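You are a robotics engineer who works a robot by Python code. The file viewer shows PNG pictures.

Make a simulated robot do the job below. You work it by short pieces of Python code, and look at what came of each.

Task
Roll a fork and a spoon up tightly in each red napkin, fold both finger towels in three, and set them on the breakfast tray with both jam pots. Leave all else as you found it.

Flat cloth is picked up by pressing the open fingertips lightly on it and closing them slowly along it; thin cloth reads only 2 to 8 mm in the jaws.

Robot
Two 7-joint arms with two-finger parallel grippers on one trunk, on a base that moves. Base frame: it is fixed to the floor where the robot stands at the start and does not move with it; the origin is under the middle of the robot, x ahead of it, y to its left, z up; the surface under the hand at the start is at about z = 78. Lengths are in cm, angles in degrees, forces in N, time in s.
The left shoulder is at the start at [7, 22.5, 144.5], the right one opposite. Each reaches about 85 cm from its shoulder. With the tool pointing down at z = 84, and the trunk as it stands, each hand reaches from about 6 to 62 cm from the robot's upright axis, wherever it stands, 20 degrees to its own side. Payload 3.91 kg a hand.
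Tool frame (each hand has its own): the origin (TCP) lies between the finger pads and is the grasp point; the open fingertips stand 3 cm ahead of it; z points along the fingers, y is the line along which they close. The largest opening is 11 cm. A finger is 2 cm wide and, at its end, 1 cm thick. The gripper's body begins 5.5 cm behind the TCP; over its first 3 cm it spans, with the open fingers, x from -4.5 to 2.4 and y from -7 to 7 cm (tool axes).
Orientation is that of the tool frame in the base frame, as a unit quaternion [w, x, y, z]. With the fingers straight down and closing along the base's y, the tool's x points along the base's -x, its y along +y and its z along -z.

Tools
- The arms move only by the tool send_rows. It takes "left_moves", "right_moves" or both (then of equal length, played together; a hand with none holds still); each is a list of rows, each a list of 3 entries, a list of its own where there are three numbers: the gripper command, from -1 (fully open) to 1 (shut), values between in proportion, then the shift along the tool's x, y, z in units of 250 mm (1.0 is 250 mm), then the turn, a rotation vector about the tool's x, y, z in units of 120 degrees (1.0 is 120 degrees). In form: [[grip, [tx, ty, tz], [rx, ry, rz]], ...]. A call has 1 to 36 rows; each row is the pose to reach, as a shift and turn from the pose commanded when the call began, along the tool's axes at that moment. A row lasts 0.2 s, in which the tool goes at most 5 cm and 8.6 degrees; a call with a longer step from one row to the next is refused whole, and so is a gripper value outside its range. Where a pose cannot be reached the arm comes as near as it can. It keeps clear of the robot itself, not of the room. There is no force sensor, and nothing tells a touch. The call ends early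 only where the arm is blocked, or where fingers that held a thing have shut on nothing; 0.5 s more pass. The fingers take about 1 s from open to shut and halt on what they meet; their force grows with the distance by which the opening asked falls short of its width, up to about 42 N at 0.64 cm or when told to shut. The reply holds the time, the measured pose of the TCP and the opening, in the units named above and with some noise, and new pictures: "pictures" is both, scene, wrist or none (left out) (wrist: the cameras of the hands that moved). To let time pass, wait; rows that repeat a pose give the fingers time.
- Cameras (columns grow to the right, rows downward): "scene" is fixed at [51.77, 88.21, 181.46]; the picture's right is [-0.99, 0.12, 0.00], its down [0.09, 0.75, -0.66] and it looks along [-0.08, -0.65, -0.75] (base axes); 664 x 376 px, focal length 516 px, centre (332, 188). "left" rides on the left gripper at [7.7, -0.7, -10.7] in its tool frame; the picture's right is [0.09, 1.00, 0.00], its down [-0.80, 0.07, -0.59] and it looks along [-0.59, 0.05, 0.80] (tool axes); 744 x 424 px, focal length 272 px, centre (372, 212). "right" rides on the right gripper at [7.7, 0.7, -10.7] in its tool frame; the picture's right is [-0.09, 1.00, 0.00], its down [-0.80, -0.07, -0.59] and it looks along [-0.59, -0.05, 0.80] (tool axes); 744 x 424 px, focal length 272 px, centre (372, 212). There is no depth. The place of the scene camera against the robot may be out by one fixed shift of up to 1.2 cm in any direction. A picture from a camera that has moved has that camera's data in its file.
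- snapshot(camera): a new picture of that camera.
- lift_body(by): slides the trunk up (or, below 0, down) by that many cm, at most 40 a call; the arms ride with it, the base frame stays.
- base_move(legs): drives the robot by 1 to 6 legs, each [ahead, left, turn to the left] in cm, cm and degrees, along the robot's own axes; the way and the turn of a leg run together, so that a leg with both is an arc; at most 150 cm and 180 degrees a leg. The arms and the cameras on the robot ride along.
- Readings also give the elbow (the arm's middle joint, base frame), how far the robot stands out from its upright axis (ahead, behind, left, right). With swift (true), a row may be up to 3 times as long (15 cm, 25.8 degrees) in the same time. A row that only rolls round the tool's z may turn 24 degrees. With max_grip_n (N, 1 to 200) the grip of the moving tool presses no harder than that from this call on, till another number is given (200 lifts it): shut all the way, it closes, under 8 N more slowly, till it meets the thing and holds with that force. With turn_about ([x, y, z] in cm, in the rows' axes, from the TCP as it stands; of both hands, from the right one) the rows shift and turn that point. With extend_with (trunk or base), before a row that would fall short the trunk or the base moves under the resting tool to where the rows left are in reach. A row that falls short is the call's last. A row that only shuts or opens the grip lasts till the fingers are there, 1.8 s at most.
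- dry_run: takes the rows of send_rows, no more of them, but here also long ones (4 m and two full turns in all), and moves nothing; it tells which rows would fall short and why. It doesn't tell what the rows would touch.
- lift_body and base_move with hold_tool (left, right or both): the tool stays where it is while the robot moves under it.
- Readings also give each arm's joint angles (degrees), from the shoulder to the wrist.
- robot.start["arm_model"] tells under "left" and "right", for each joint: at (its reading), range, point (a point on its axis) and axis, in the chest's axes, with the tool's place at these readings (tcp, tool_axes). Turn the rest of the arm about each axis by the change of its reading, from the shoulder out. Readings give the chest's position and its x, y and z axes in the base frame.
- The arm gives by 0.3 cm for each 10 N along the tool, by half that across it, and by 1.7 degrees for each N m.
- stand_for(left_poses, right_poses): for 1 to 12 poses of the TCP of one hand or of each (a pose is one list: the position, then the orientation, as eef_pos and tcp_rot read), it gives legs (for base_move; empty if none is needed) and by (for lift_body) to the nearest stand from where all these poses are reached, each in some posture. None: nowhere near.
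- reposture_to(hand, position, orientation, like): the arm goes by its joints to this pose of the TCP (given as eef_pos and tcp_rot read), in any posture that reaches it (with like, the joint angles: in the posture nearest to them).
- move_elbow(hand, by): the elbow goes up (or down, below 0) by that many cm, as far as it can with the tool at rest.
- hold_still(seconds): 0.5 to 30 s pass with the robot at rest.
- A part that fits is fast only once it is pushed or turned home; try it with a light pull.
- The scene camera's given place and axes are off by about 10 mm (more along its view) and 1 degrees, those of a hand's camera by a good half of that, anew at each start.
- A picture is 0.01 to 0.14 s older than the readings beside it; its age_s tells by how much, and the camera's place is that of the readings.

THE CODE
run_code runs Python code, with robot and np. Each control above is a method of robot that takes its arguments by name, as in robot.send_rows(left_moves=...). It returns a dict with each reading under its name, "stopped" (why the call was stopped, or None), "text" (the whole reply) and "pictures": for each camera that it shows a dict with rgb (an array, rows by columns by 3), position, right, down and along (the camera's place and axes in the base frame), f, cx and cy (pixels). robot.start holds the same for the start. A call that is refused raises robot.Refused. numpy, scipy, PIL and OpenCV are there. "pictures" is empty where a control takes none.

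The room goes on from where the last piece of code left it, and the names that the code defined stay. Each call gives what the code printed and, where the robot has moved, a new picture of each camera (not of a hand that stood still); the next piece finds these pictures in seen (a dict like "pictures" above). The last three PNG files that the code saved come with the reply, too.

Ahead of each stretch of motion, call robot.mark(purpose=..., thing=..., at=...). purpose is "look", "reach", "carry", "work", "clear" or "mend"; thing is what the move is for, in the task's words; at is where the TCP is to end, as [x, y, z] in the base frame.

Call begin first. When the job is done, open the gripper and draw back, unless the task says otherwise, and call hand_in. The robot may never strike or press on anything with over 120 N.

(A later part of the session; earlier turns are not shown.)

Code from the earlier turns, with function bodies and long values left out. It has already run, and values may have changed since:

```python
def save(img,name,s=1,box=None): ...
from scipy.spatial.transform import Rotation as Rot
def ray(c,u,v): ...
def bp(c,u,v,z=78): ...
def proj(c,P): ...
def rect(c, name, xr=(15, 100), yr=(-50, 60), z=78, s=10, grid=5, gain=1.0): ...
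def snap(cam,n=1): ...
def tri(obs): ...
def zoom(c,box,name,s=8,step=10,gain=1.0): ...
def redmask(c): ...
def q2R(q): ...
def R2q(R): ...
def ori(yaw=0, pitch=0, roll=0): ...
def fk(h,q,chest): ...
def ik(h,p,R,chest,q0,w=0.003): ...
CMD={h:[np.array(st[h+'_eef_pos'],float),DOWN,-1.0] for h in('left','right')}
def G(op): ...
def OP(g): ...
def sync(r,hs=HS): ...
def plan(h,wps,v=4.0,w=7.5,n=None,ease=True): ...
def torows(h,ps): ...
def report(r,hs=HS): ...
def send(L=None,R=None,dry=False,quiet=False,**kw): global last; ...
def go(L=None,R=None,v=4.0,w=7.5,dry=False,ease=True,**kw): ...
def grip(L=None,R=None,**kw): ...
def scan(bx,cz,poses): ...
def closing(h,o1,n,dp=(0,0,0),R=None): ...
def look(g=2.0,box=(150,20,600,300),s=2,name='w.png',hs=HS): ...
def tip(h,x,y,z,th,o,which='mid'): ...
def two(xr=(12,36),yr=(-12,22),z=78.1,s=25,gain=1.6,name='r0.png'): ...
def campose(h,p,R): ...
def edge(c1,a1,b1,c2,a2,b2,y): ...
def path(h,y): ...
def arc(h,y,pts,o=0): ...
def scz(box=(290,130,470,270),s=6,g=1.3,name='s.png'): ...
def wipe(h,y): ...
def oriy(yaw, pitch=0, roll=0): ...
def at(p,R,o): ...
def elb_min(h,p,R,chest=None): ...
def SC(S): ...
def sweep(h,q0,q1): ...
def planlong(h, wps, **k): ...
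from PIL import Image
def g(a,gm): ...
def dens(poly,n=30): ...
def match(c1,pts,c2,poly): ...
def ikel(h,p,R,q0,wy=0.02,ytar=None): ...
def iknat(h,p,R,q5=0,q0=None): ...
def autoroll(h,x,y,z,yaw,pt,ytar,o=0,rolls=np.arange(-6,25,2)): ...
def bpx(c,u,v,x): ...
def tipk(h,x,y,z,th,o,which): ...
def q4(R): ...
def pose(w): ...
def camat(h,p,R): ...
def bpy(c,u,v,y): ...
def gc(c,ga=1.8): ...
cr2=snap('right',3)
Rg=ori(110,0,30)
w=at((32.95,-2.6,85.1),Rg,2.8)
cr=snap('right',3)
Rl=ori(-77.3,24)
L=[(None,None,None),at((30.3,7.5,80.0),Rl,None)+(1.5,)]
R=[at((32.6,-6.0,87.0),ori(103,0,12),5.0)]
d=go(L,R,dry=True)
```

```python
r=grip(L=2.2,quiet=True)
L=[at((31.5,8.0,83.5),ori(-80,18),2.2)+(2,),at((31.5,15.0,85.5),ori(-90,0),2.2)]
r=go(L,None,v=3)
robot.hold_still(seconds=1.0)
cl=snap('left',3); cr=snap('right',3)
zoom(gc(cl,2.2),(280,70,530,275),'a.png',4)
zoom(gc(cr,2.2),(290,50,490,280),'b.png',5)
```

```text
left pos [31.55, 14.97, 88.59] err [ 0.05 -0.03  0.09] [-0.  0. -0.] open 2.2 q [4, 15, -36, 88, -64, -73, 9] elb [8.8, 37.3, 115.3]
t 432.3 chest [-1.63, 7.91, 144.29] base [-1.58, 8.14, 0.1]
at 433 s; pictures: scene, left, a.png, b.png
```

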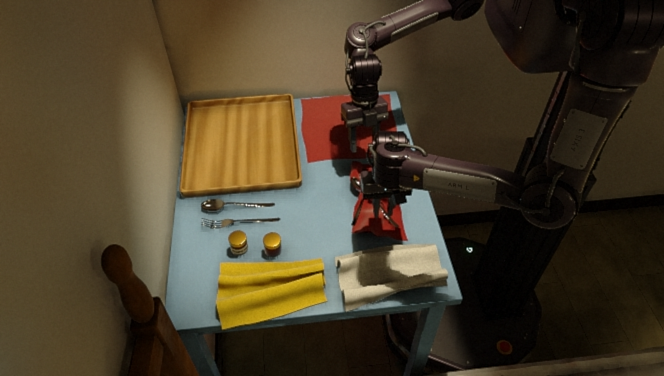

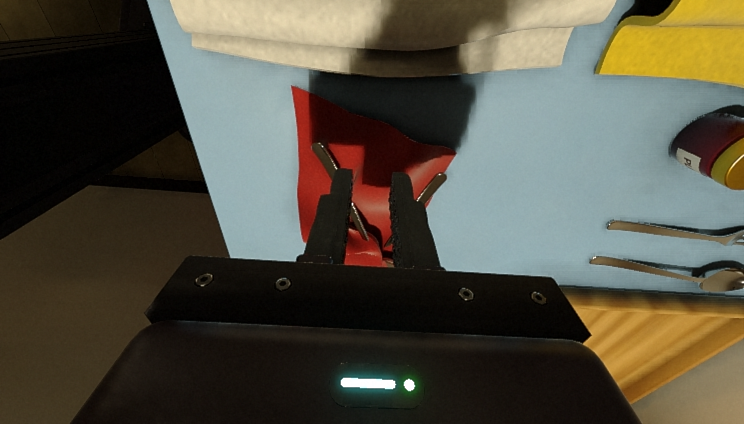

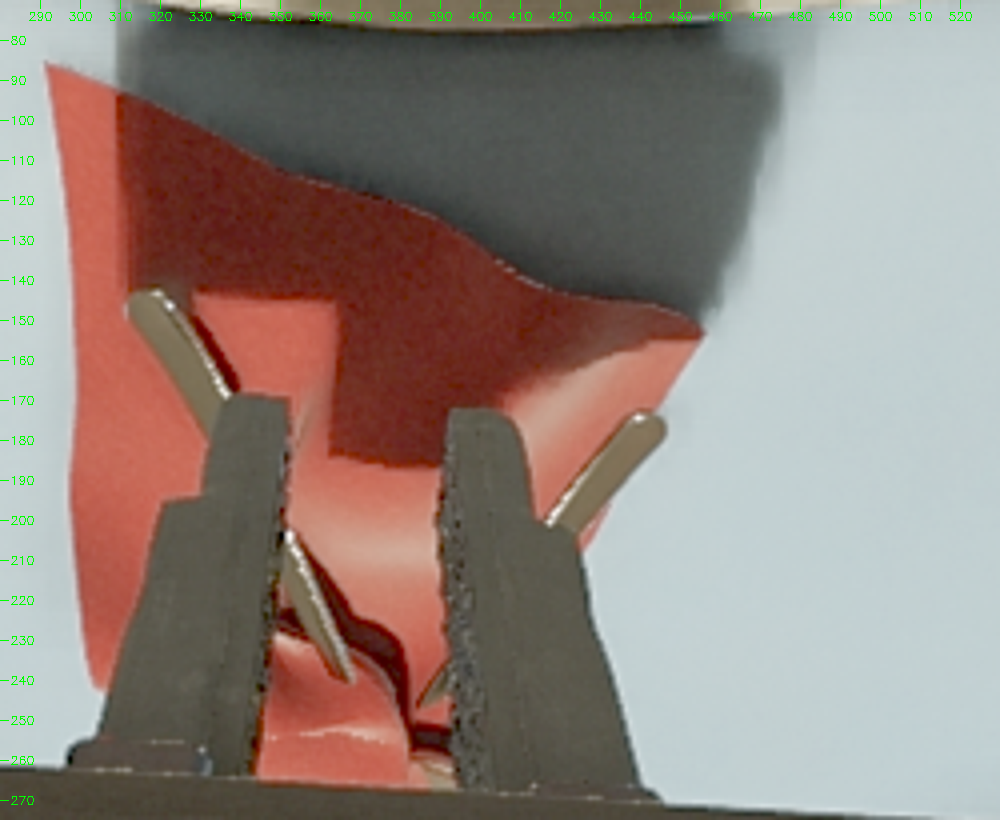

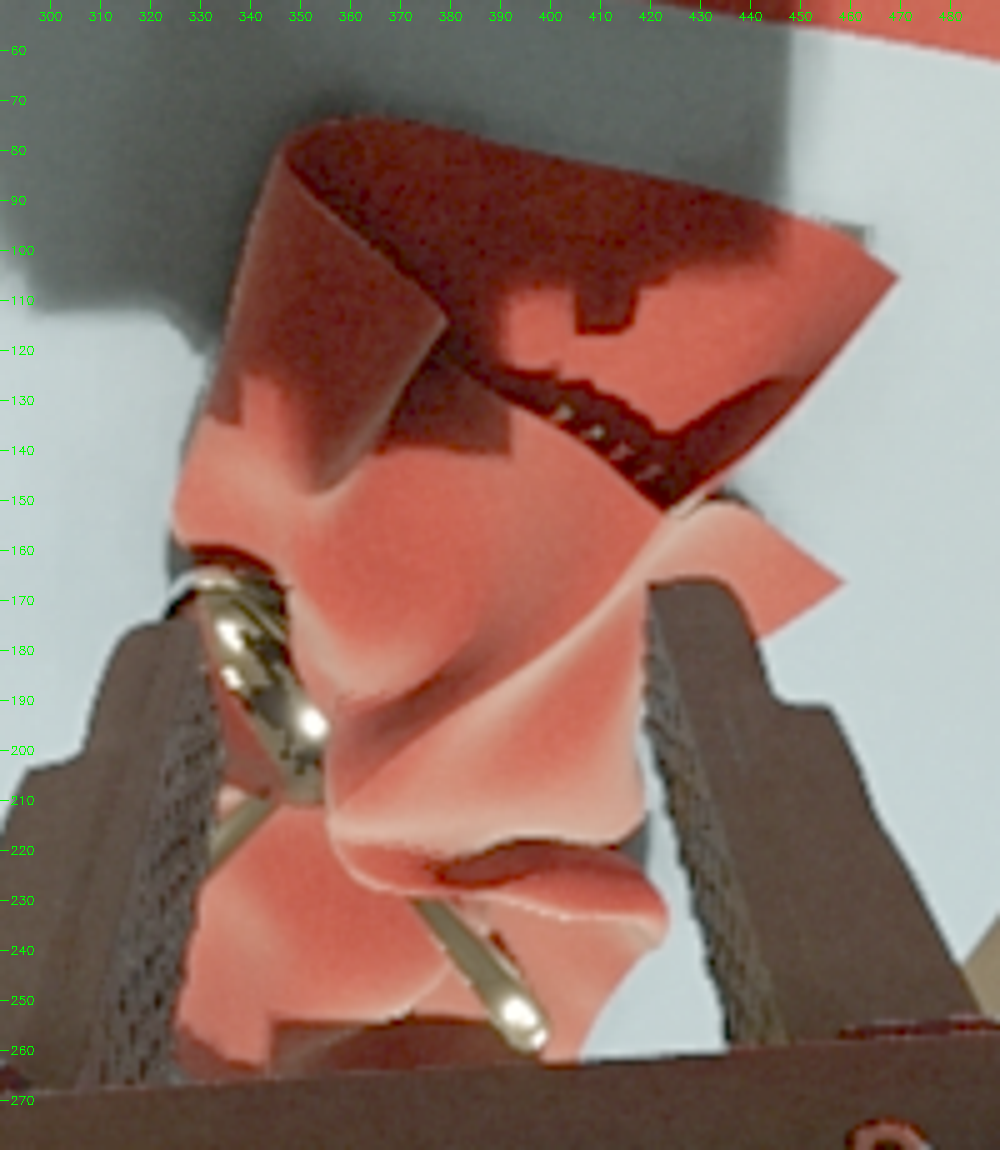

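```python
S=snap('scene',6); Sc=SC(S)
a=rect(gc(cl),None,(20,42),(-12,22),79.0,22,2); b=rect(gc(cr),None,(20,42),(-12,22),79.5,22,2)
Image.fromarray(np.hstack([a,b])).save('r.png')
zoom(gc(S,1.8),(335,140,425,250),'c.png',9)
for nm,o in {'spoon end':[(cl,317,144),(cr,397,259)],'spoon exit':[(cl,367,240),(cr,375,230)]}.items():
    p_,e=tri(o); print(nm,np.round(p_,2),e)
for nm,u,v in [('tine1',402,132),('tine4',422,145),('bowl tip',330,164),('fold R',347,80),('A corner',469,105),('B corner',459,166),('pleat',379,114)]:
    print(nm,[np.round(bp(cr,u,v,z),1) for z in (78.2,79.2,80.2)])
```

```text
spoon end [27.03 14.27 79.38] [array([-3.4,  0.3]), array([-1.9, -0.4])]
spoon exit [31.32  6.35 81.14] [array([-5.2,  0.2]), array([-4.4, -0.3])]
tine1 [array([30. , -3.9, 78.2]), array([30.2, -4.5, 79.2]), array([30.4, -5.1, 80.2])]
tine4 [array([28. , -2.8, 78.2]), array([28.3, -3.5, 79.2]), array([28.6, -4.2, 80.2])]
bowl tip [array([36.1,  0.6, 78.2]), array([36. , -0.2, 79.2]), array([35.9, -1.1, 80.2])]
fold R [array([35. , -7.5, 78.2]), array([35. , -7.9, 79.2]), array([34.9, -8.4, 80.2])]
A corner [array([25.4, -7. , 78.2]), array([25.8, -7.5, 79.2]), array([26.2, -7.9, 80.2])]
B corner [array([23.9, -1.1, 78.2]), array([24.4, -1.8, 79.2]), array([24.9, -2.6, 80.2])]
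pleat [array([32.3, -5.2, 78.2]), array([32.3, -5.7, 79.2]), array([32.4, -6.3, 80.2])]
at 433 s; pictures: r.png, c.png
```

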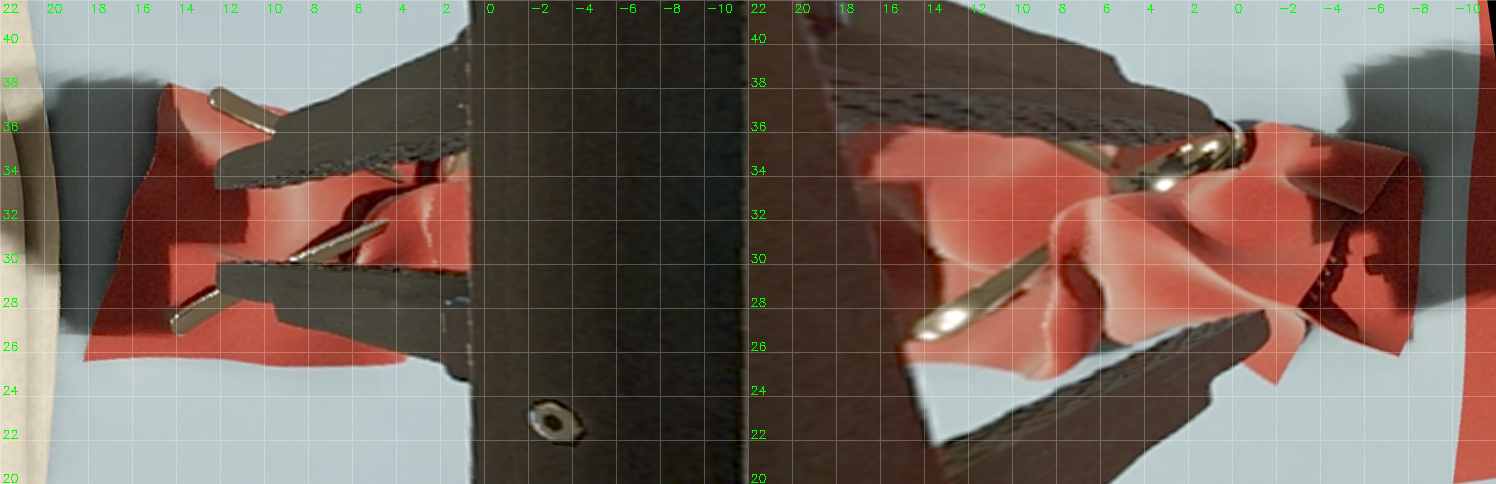

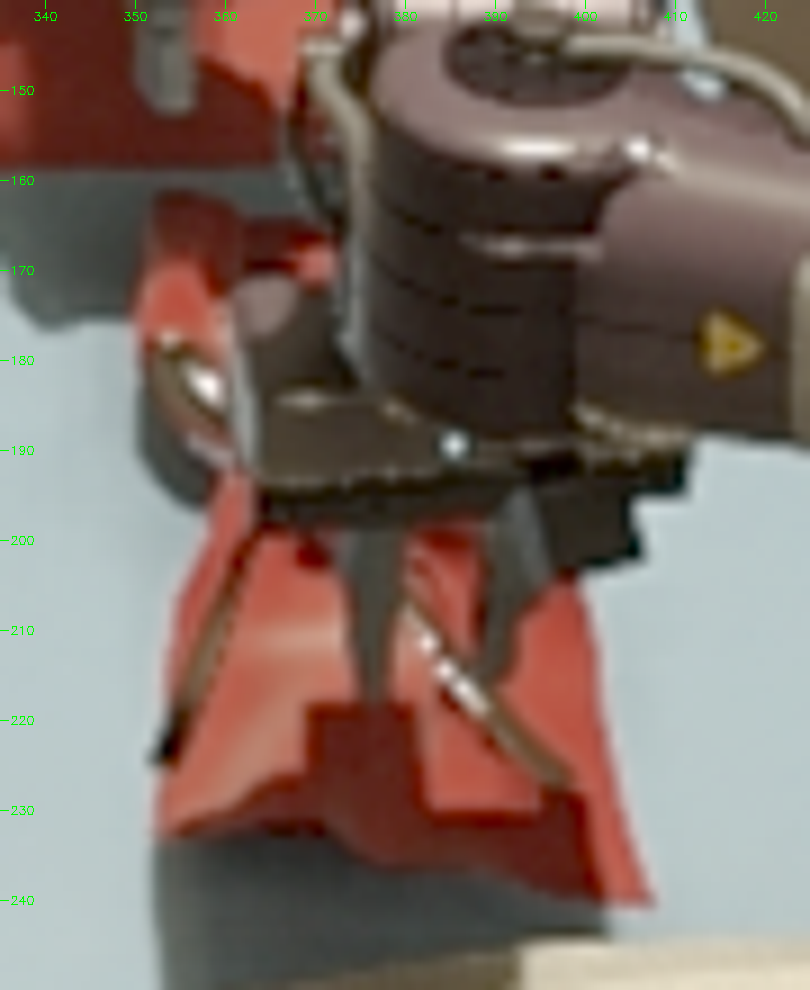

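```python
e0=bp(cl,317,144,79.4); e1=bp(cl,367,240,81.1); print(e0,e1)
u=(e1-e0); u/=np.linalg.norm(u); gp=e0+5.6*u; ang=np.degrees(np.arctan2(u[0],-u[1])); print(gp,ang)
robot.mark(purpose='mend',thing='spoon',at=list(gp+[0,0,2.2]))
Rs=ori(-90+ang)
L=[(gp+[0,0.5,5.0],Rs,2.6),(gp+[0,0,2.25],Rs,2.6,1.5)]
R=[tip('right',34.2,-6.7,82.0,0,4.4),tip('right',34.2,-6.7,77.9,0,4.4)+(1.5,)]
d=go(L,R,dry=True)
if 'every' in d['text']:
    r=go(L,R,v=3)
    look(2.0,(200,20,560,300),2)
```

```text
[27.2953525  14.32192047 79.4       ] [31.77903765  6.37206141 81.1       ]
[29.99984259  9.52668746 80.42541392] 29.42280492845175
dry 9 every row is in reach
left pos [29.93, 9.65, 82.78] err [-0.07  0.12  0.1 ] [ 0.3 -0.2 -0.3] open 2.48 q [7, 12, -50, 76, -36, -68, 22] elb [9.8, 35.1, 115.0]
right pos [34.28, -6.78, 81.11] err [ 0.08 -0.08  0.21] [-0.2  0.1  0.2] open 4.37 q [6, 22, -37, 75, -44, -59, -13] elb [9.6, -24.5, 116.4]
t 435.6 chest [-1.78, 7.98, 144.31] base [-1.59, 8.14, 0.1]
at 436 s; pictures: scene, right, left, w.png
```

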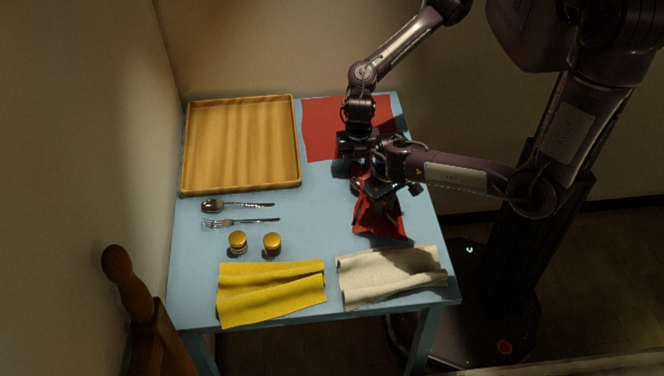

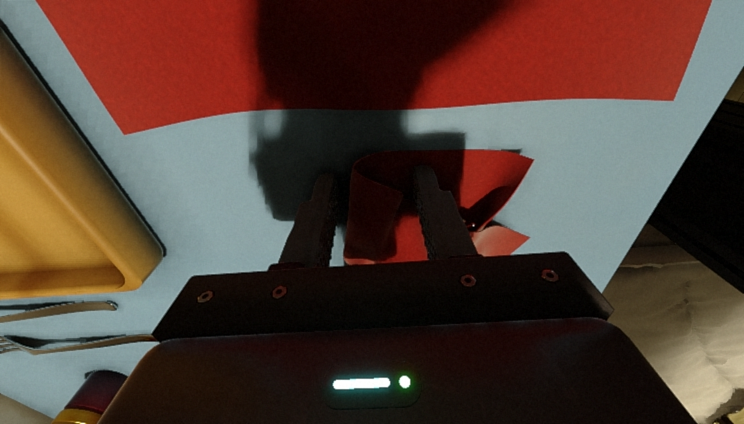

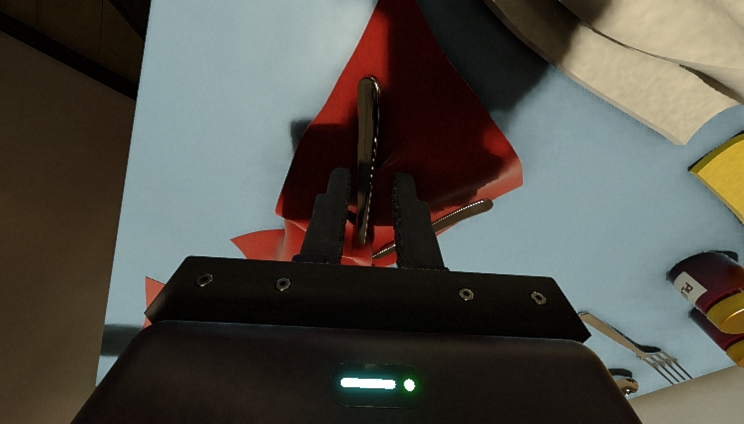

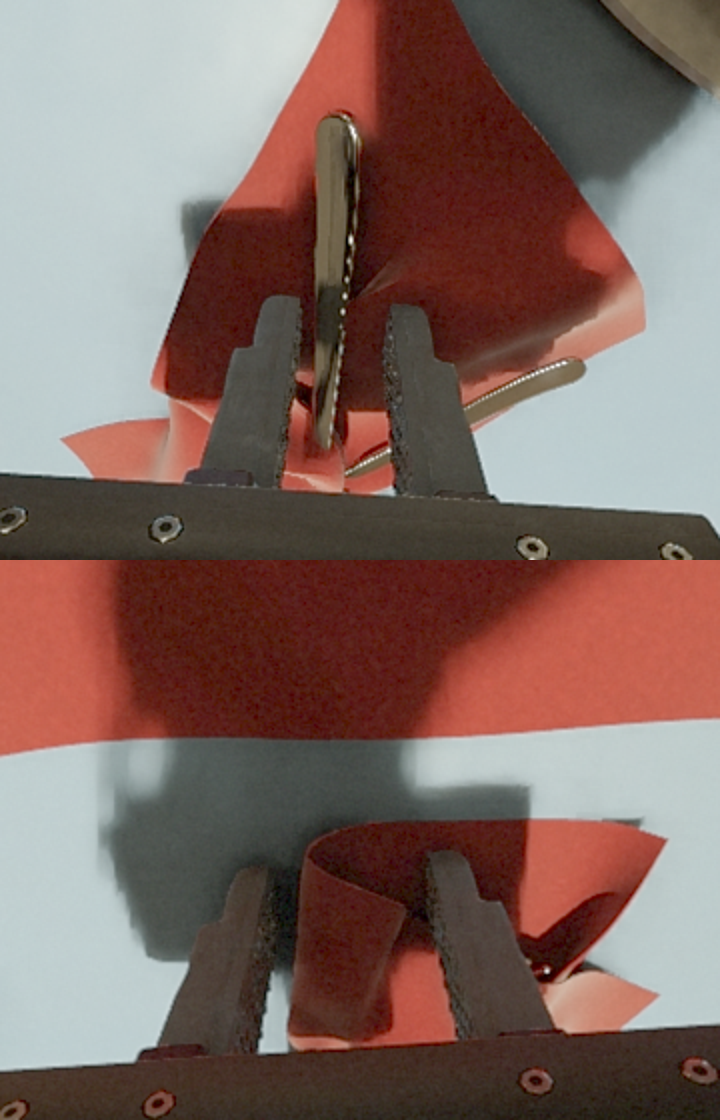

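```python
r=grip(L=0,R=0,max_grip_n=25)
p0=CMD['left'][0].copy(); back=np.array([-u[0],-u[1],0]); back/=np.linalg.norm(back)
r=go([(p0+2.5*back+[0,0,3.0],None,None)],[(CMD['right'][0]+[0,0,0.3],None,None)],v=1.0)
look(2.0,(200,20,560,300),2); S=scz((310,130,440,250),7)
```

```text
left pos [29.94, 9.55, 82.73] err [-0.06  0.02  0.05] [-0.1  0.1 -0.2] open 0.0 q [7, 11, -49, 76, -36, -68, 22] elb [9.7, 35.0, 115.0]
right pos [34.35, -6.64, 81.13] err [0.15 0.06 0.23] [ 0.1 -0.2  0.2] open 0.23 q [6, 22, -37, 75, -44, -59, -13] elb [9.6, -24.6, 116.4]
t 439.2 chest [-1.71, 8.02, 144.29] base [-1.58, 8.14, 0.1]
left pos [28.84, 11.76, 85.74] err [0.07 0.06 0.06] [-0.1  0.1 -0.2] open 0.0 q [1, 14, -43, 87, -42, -73, 24] elb [6.9, 36.7, 114.9]
right pos [34.25, -6.73, 81.16] err [ 0.05 -0.03 -0.04] [ 0.1 -0.1  0. ] open 0.22 q [6, 22, -37, 76, -44, -59, -13] elb [9.5, -24.6, 116.4]
t 440.7 chest [-1.66, 7.99, 144.28] base [-1.58, 8.14, 0.1]
at 441 s; pictures: scene, right, left, w.png, s.png
```

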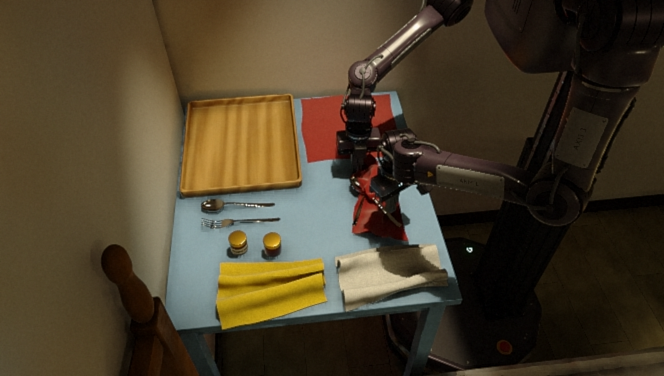

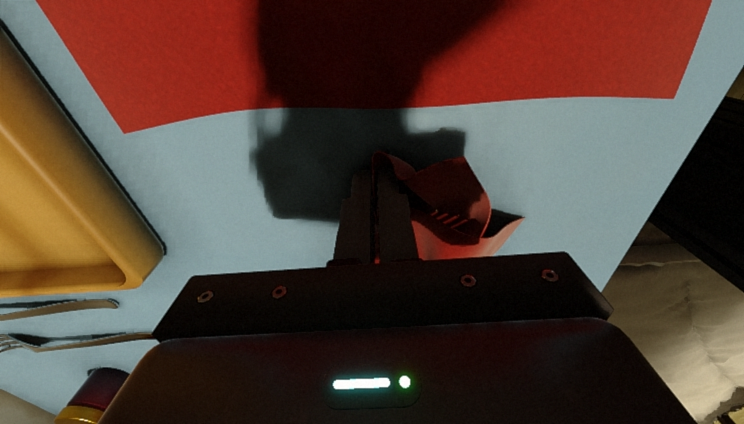

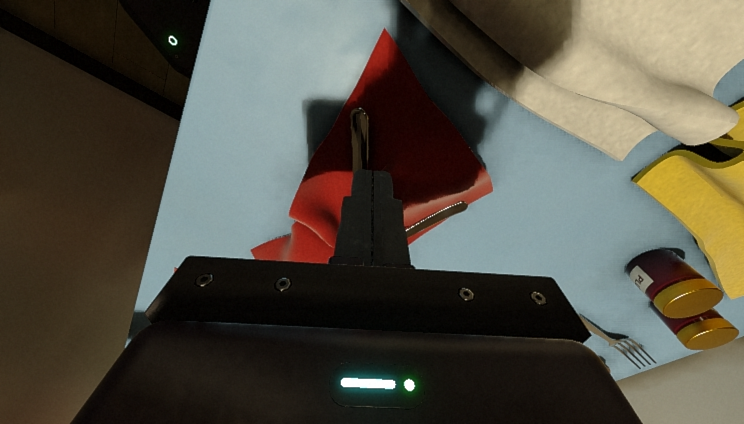

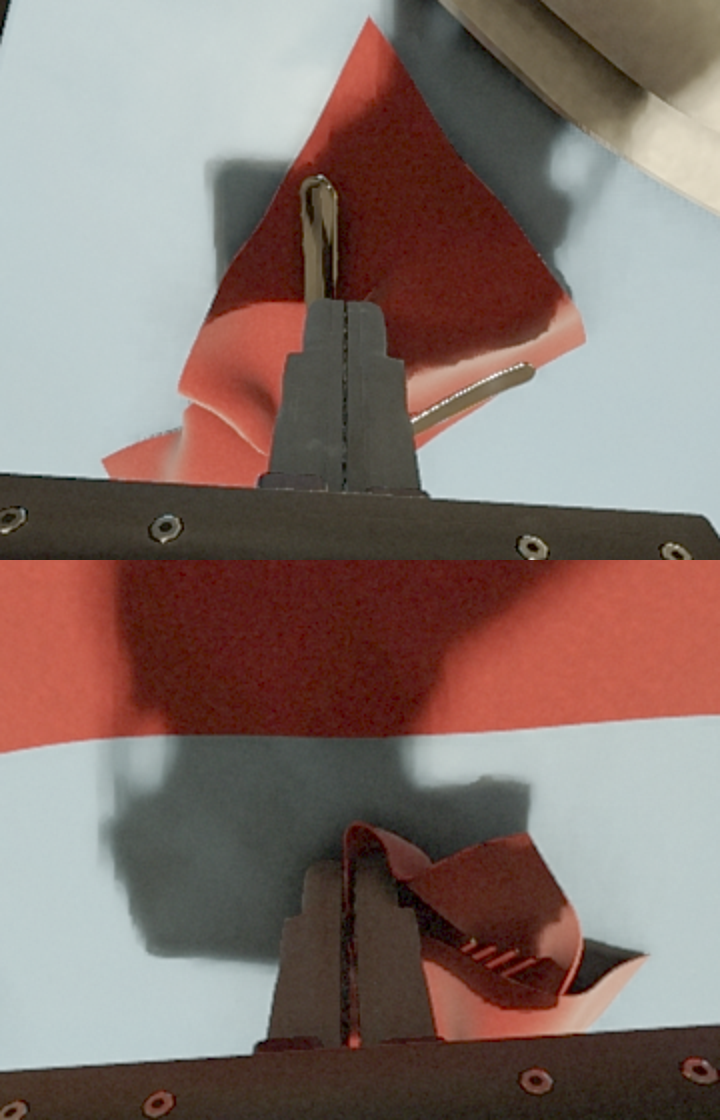

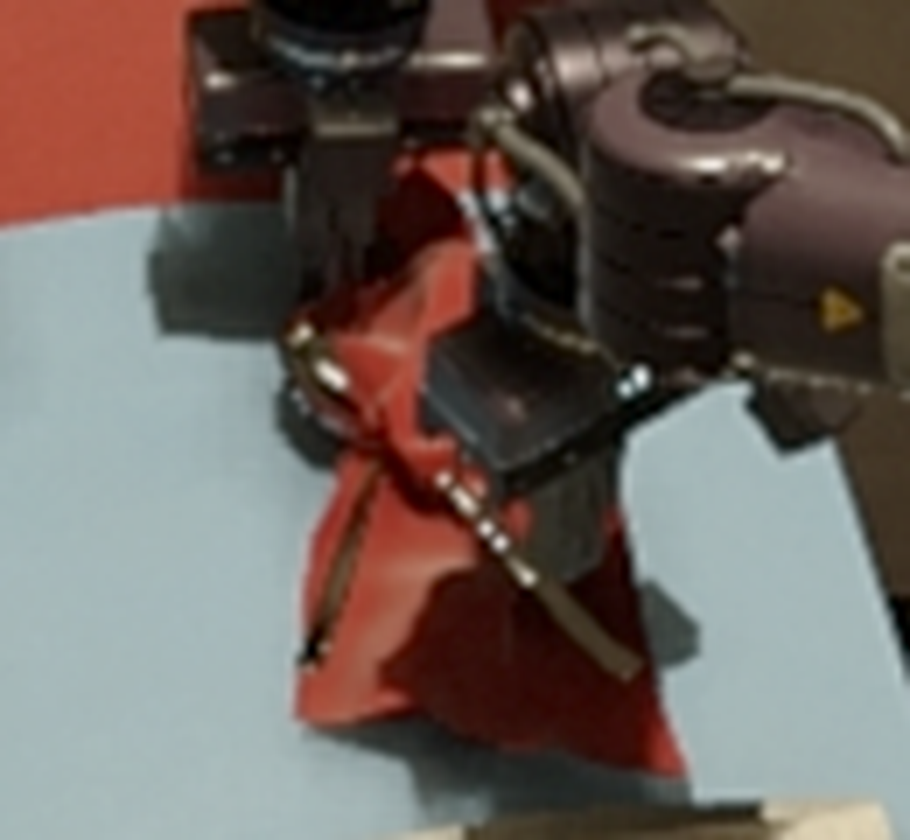

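```python
c1=camat('left',np.array([29.93,9.65,82.78]),Rs); c2=snap('left',2)
pe,e=tri([(c1,369,76),(c2,359.5,108)]); print(np.round(pe,2),e)
pe2,e=tri([(c1,369,76),(cl,317,144)]); print(np.round(pe2,2),e)
pe3,e=tri([(c1,361,244),(cl,367,240)]); print(np.round(pe3,2),e)
S=snap('scene',4);Sc=SC(S); print(tri([(c2,359.5,108),(Sc,400.5,226)]))
```

```text
[26.55 14.06 79.75] [array([-3.4, -1.4]), array([2.6, 1. ])]
[26.96 13.75 77.89] [array([0.4, 2.2]), array([-0.9, -1. ])]
[31.83  5.61 80.29] [array([ 0.1, -0.3]), array([0. , 0.2])]
(array([26.35174966, 13.9798831 , 79.24594823]), [array([-0.6, -2.1]), array([-0.4, -0.3])])
at 441 s; pictures: none, as the robot has not moved
```

```python
e0=bp(c2,359.5,108,78.6); em=bp(c2,358.5,168,79.4); print(e0,em)
u=(em-e0); u/=np.linalg.norm(u); gp=e0+5.3*u; ang=np.degrees(np.arctan2(u[0],-u[1])); print(gp,ang)
Rs=ori(-90+ang); q=np.array([gp[0],gp[1],81.7])
r=go([(q+[0,0,2.8],Rs,2.6),(q,Rs,2.6,1.2)],v=2)
c=snap('left',2); zoom(gc(c,2.2),(300,60,460,275),'a.png',4)
```

```text
[26.52869375 13.73018233 78.6       ] [28.55162632 10.50108454 79.4       ]
[29.28239798  9.33459329 79.68899496] 32.06590520002976
left pos [29.3, 9.33, 81.79] err [ 0.02 -0.    0.09] [0.  0.3 0. ] open 2.59 q [6, 11, -51, 75, -33, -67, 23] elb [9.5, 34.9, 114.9]
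t 442.1 chest [-1.65, 7.97, 144.3] base [-1.58, 8.14, 0.1]
at 442 s; pictures: scene, left, a.png
```

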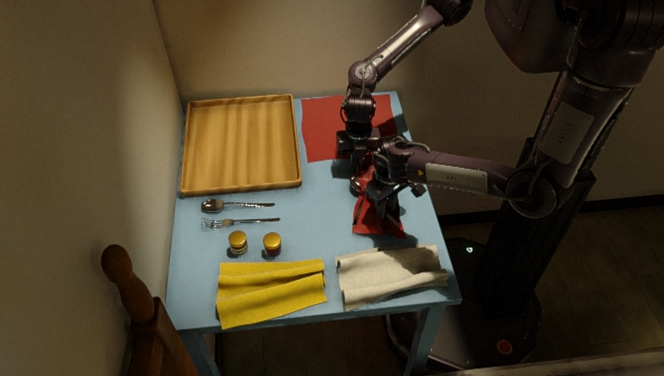

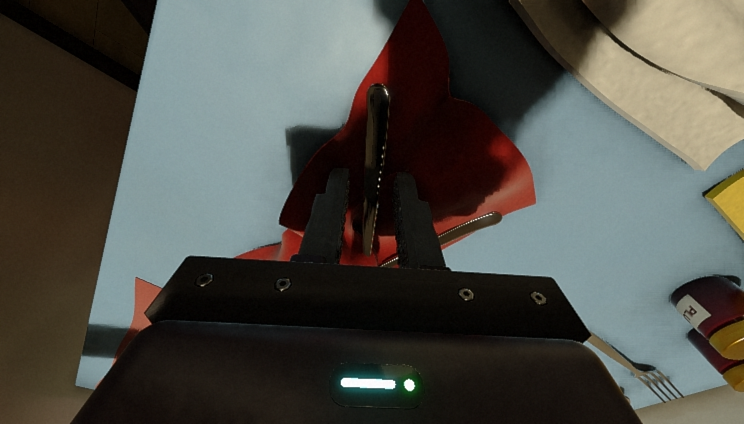

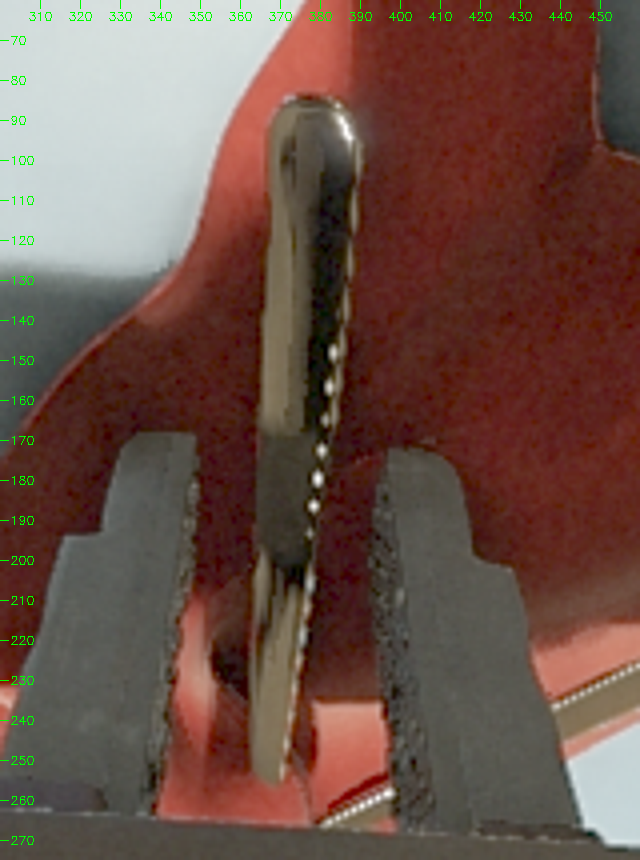

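```python
r=grip(L=0,max_grip_n=25)
p0=CMD['left'][0].copy(); back=np.array([-u[0],-u[1],0]); back/=np.linalg.norm(back)
r=go([(p0+2.5*back+[0,0,3.0],None,None)],None,v=1.0)
look(2.0,(200,20,560,300),2); S=scz((310,130,440,250),7)
```

```text
left pos [29.3, 9.32, 81.76] err [ 0.02 -0.01  0.06] [ 0.1  0.1 -0.1] open 0.94 q [7, 11, -51, 75, -33, -67, 23] elb [9.6, 34.9, 114.9]
t 443.4 chest [-1.65, 7.98, 144.29] base [-1.58, 8.14, 0.1]
left pos [27.98, 11.5, 84.68] err [ 0.02  0.05 -0.02] [0.  0.3 0. ] open 0.22 q [1, 15, -45, 86, -38, -72, 25] elb [6.8, 36.9, 115.0]
t 445.1 chest [-1.66, 7.99, 144.3] base [-1.58, 8.14, 0.1]
at 446 s; pictures: scene, left, w.png, s.png
```

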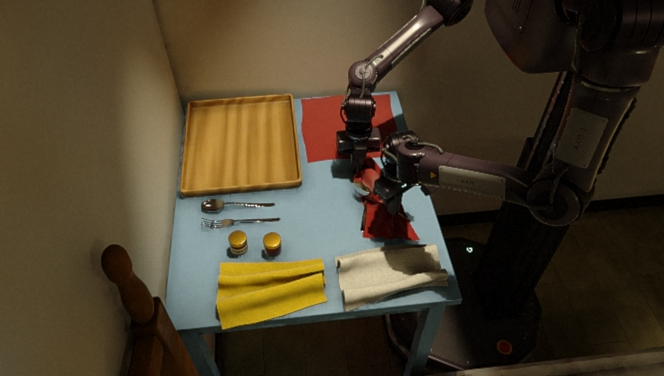

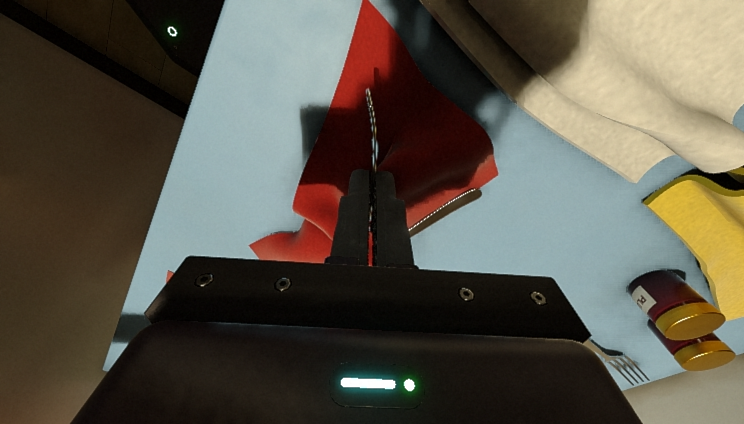

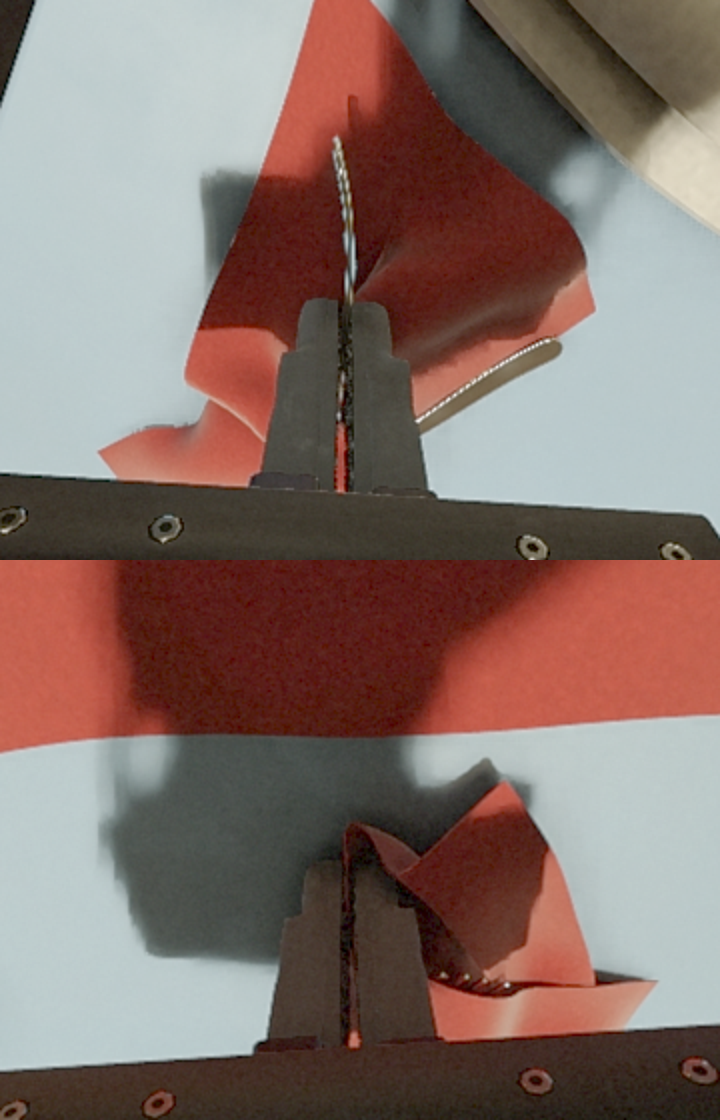

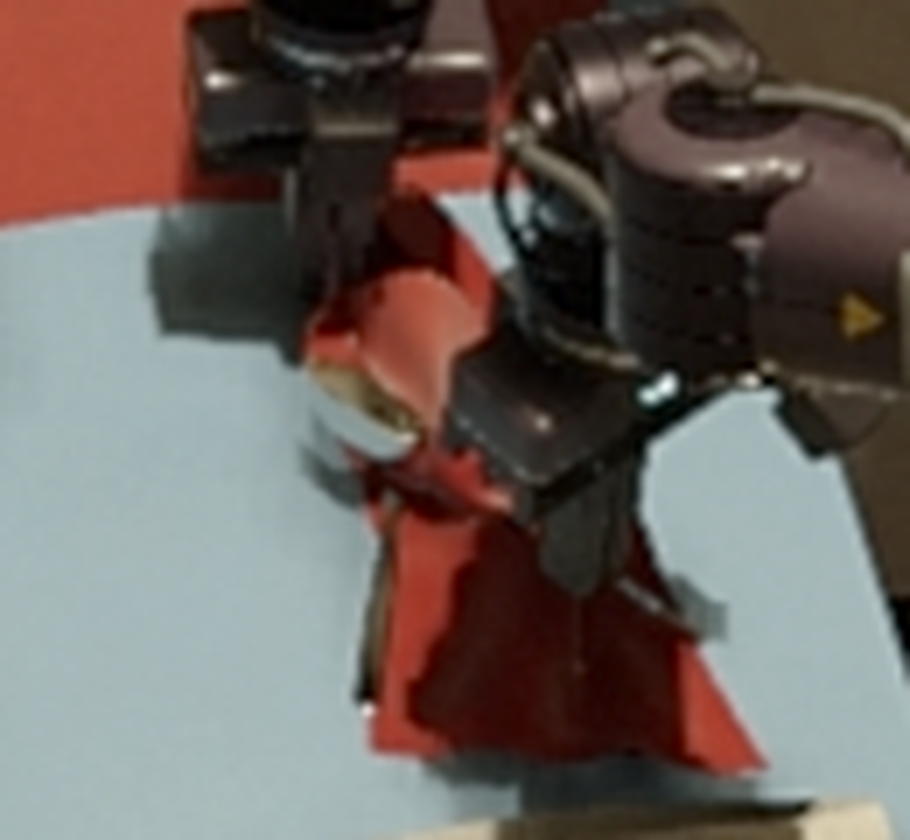

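```python
def err(r,h): return np.array(r[h+'_eef_pos'])-CMD[h][0]
for i in range(3):
    r=go([(CMD['left'][0]+1.0*back+[0,0,1.6],None,None)],None,v=1.0,ease=False,quiet=True)
    el,er=err(r,'left'),err(r,'right'); print(i,np.round(el,2),np.round(er,2),r['left_opening'],r['right_opening'])
    if np.linalg.norm(el)>0.3 or np.linalg.norm(er)>0.3: break
look(2.0,(200,20,560,300),2); S=scz((310,130,440,250),7)
```

```text
0 [-0.05 -0.12  0.06] [ 0.02  0.13 -0.02] 0.22 0.22
1 [ 0.04 -0.26  0.01] [-0.05  0.36  0.04] 0.22 0.22
at 450 s; pictures: scene, right, left, w.png, s.png
```

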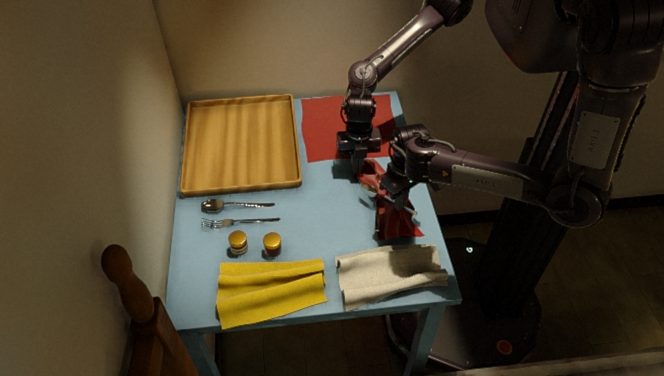

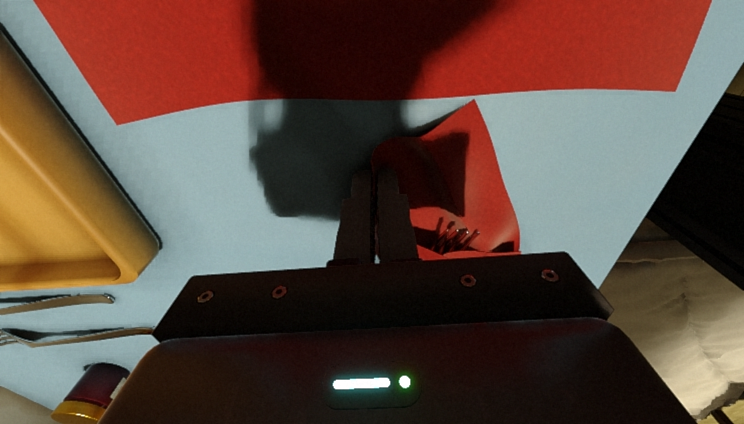

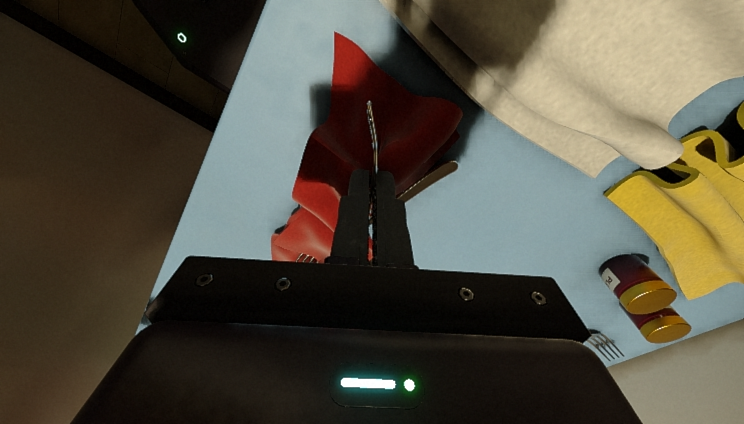

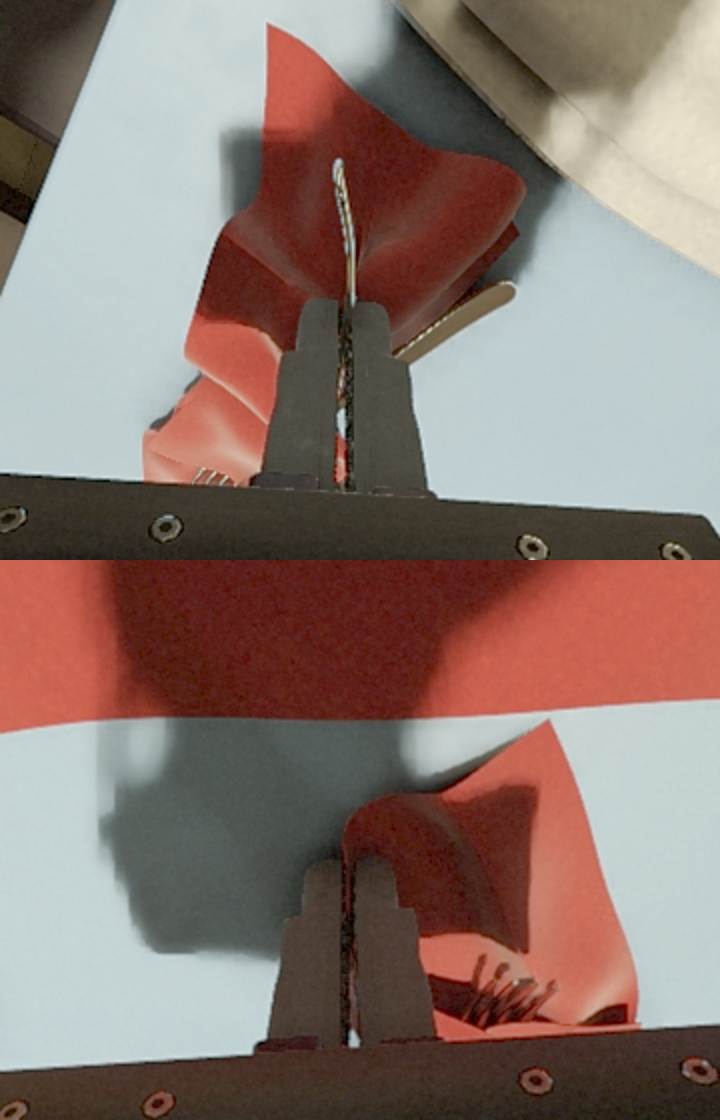

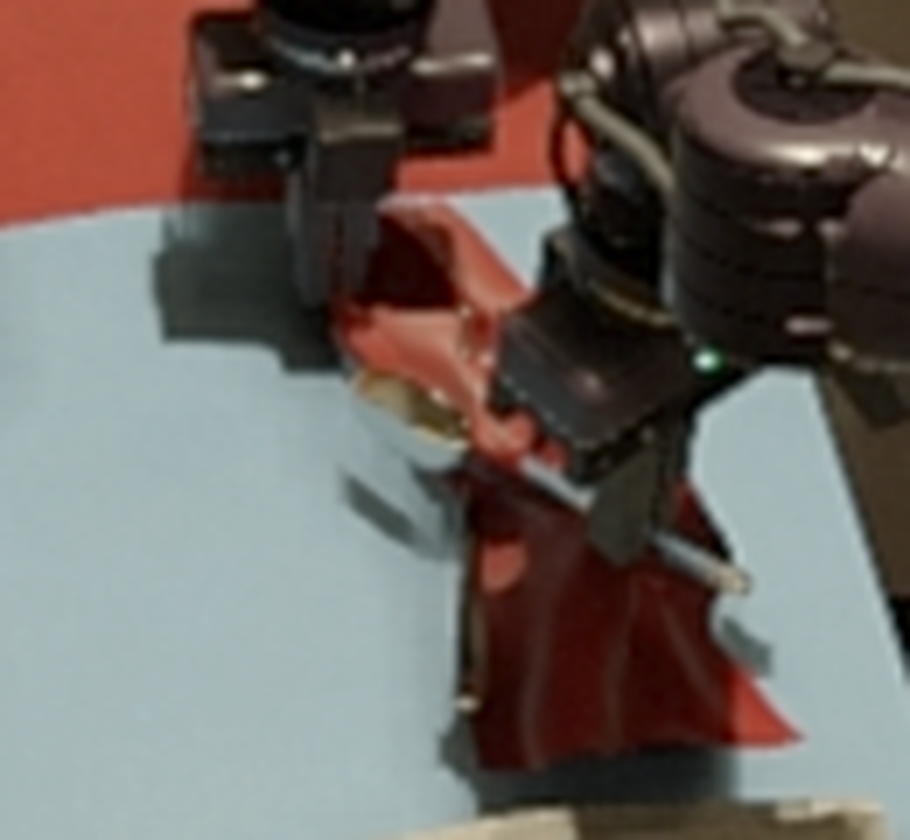

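```python
robot.mark(purpose='mend',thing='spoon',at=[35.5,-3,90])
pl=CMD['left'][0]-2.0*back
r=go([(pl,None,None)],None,v=1.5,quiet=True)
r=grip(R=3.0,quiet=True)
Rg=Rot.from_euler('z',38,degrees=True)*ori(90,0,25)
R=[((35.0,-7.0,85.0),None,3.0,2.5),at((36.3,-3.2,88.0),Rg,3.0)]
d=go(None,R,dry=True)
if 'every' in d['text']:
    r=go(None,R,v=3)
    cr=snap('right',3); zoom(gc(cr,2.2),(270,40,490,280),'b.png',5); S=scz((310,130,440,250),7)
```

```text
dry 12 every row is in reach
right pos [37.13, -4.36, 90.64] err [ 0.05 -0.16 -0.08] [ 0.   0.1 -0.3] open 3.02 q [26, 25, -40, 69, -84, -29, -21] elb [18.6, -26.1, 120.2]
t 454.8 chest [-1.57, 7.97, 144.32] base [-1.58, 8.14, 0.1]
at 456 s; pictures: scene, right, left, b.png, s.png
```

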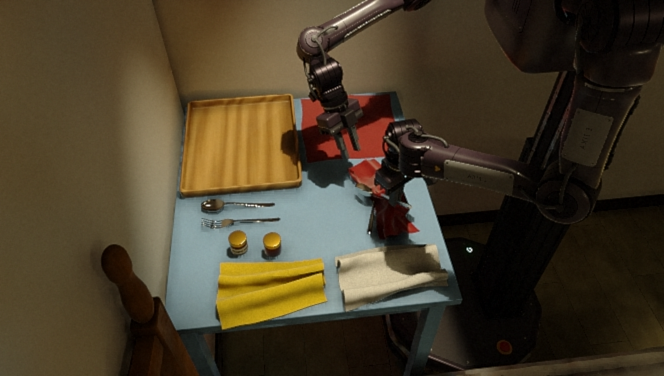

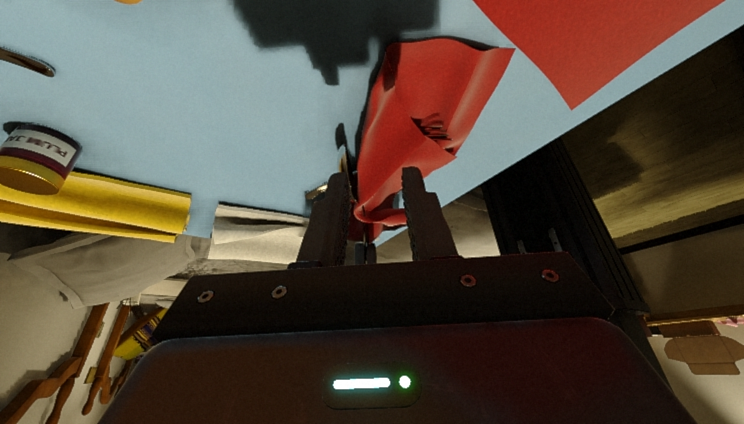

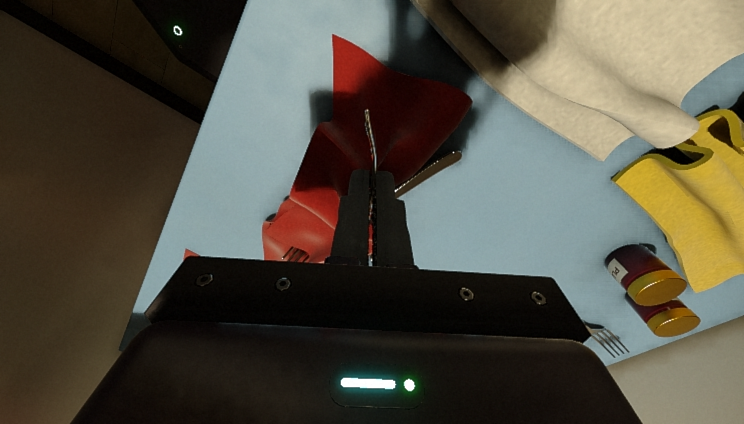

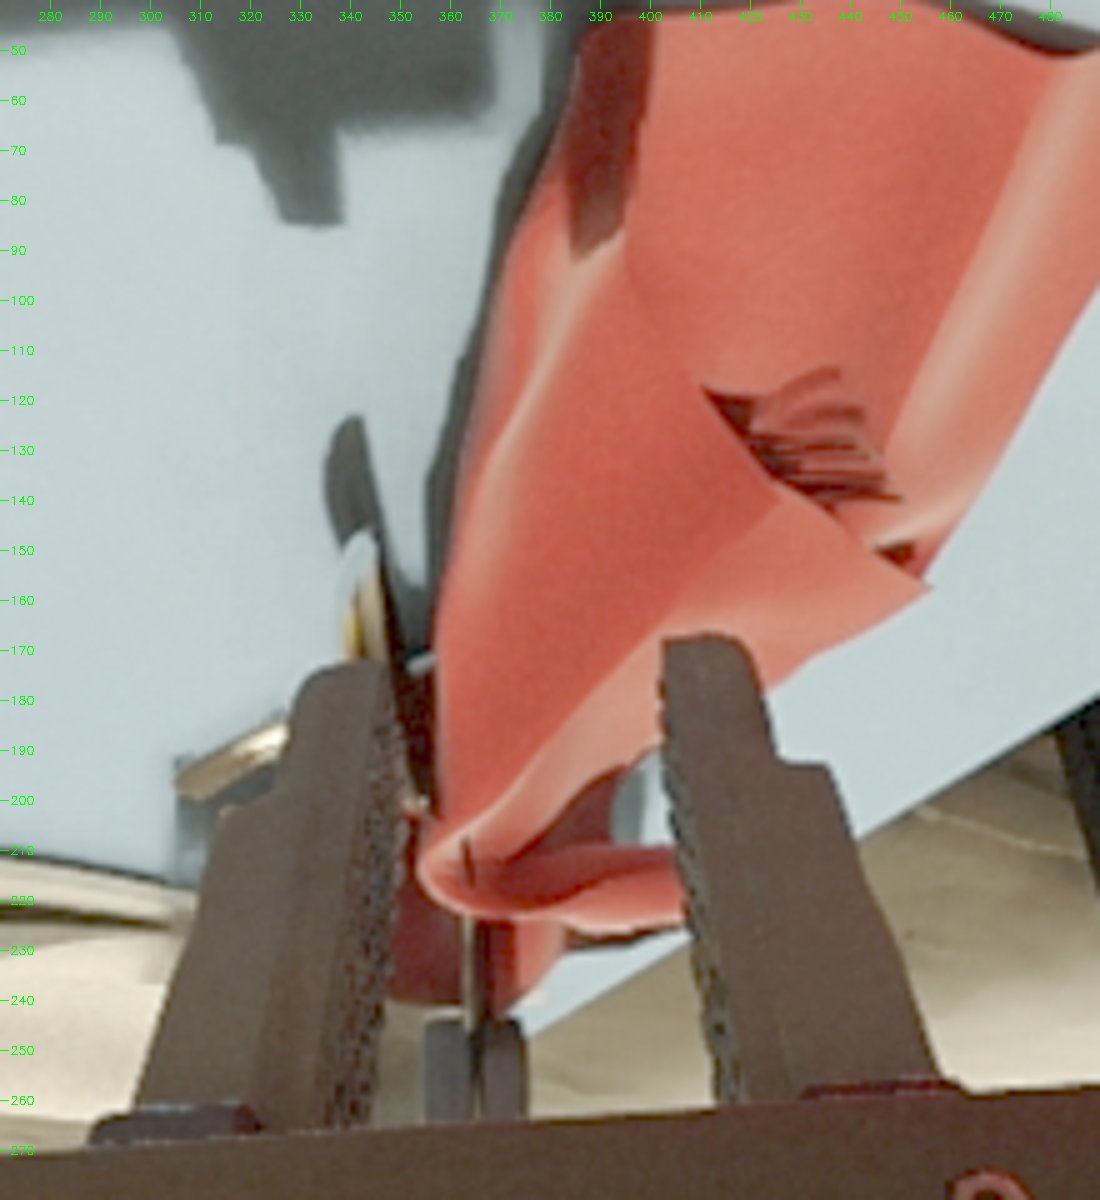

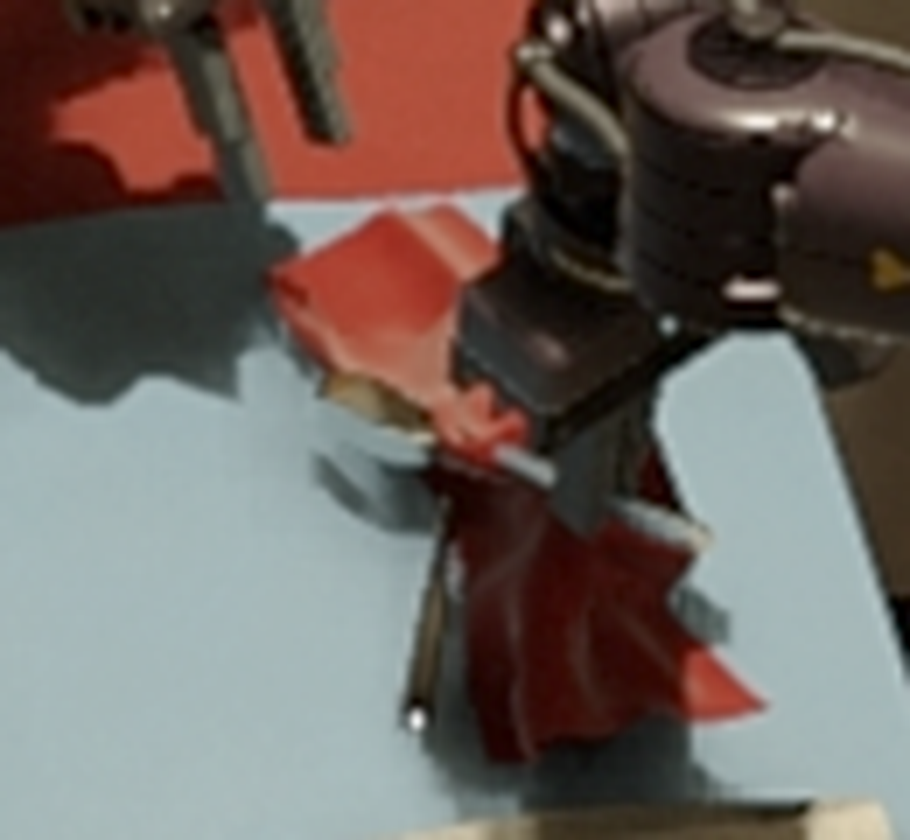

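```python
Sc=SC(S)
pt,e=tri([(cr,343.5,146),(Sc,355.8,184)]); print(np.round(pt,2),e)
pn,e=tri([(cr,357,207),(Sc,372,192)]); print(np.round(pn,2),e)
print(CMD['left'][0])
cr0=cr
w=at(pt+np.array([0.2,0.0,2.6]),Rg,3.0); print(w[0])
r=go(None,[w],v=2)
cr=snap('right',3); zoom(gc(cr,2.2),(290,80,470,280),'b.png',5)
```

```text
[35.74  1.32 81.8 ] [array([1.3, 0.7]), array([-0.4,  0.2])]
[32.09  6.1  83.94] [array([-2.5, -1.3]), array([ 1. , -0.6])]
[27.955162   11.45318826 87.9       ]
[36.72061822  0.32328809 87.11819241]
right pos [36.81, 0.27, 87.1] err [ 0.09 -0.05 -0.02] [ 0.1  0.2 -0.1] open 3.02 q [30, 20, -52, 61, -74, -25, -22] elb [20.5, -23.4, 120.2]
t 460.7 chest [-1.59, 8.0, 144.35] base [-1.58, 8.14, 0.1]
at 461 s; pictures: scene, right, b.png
```

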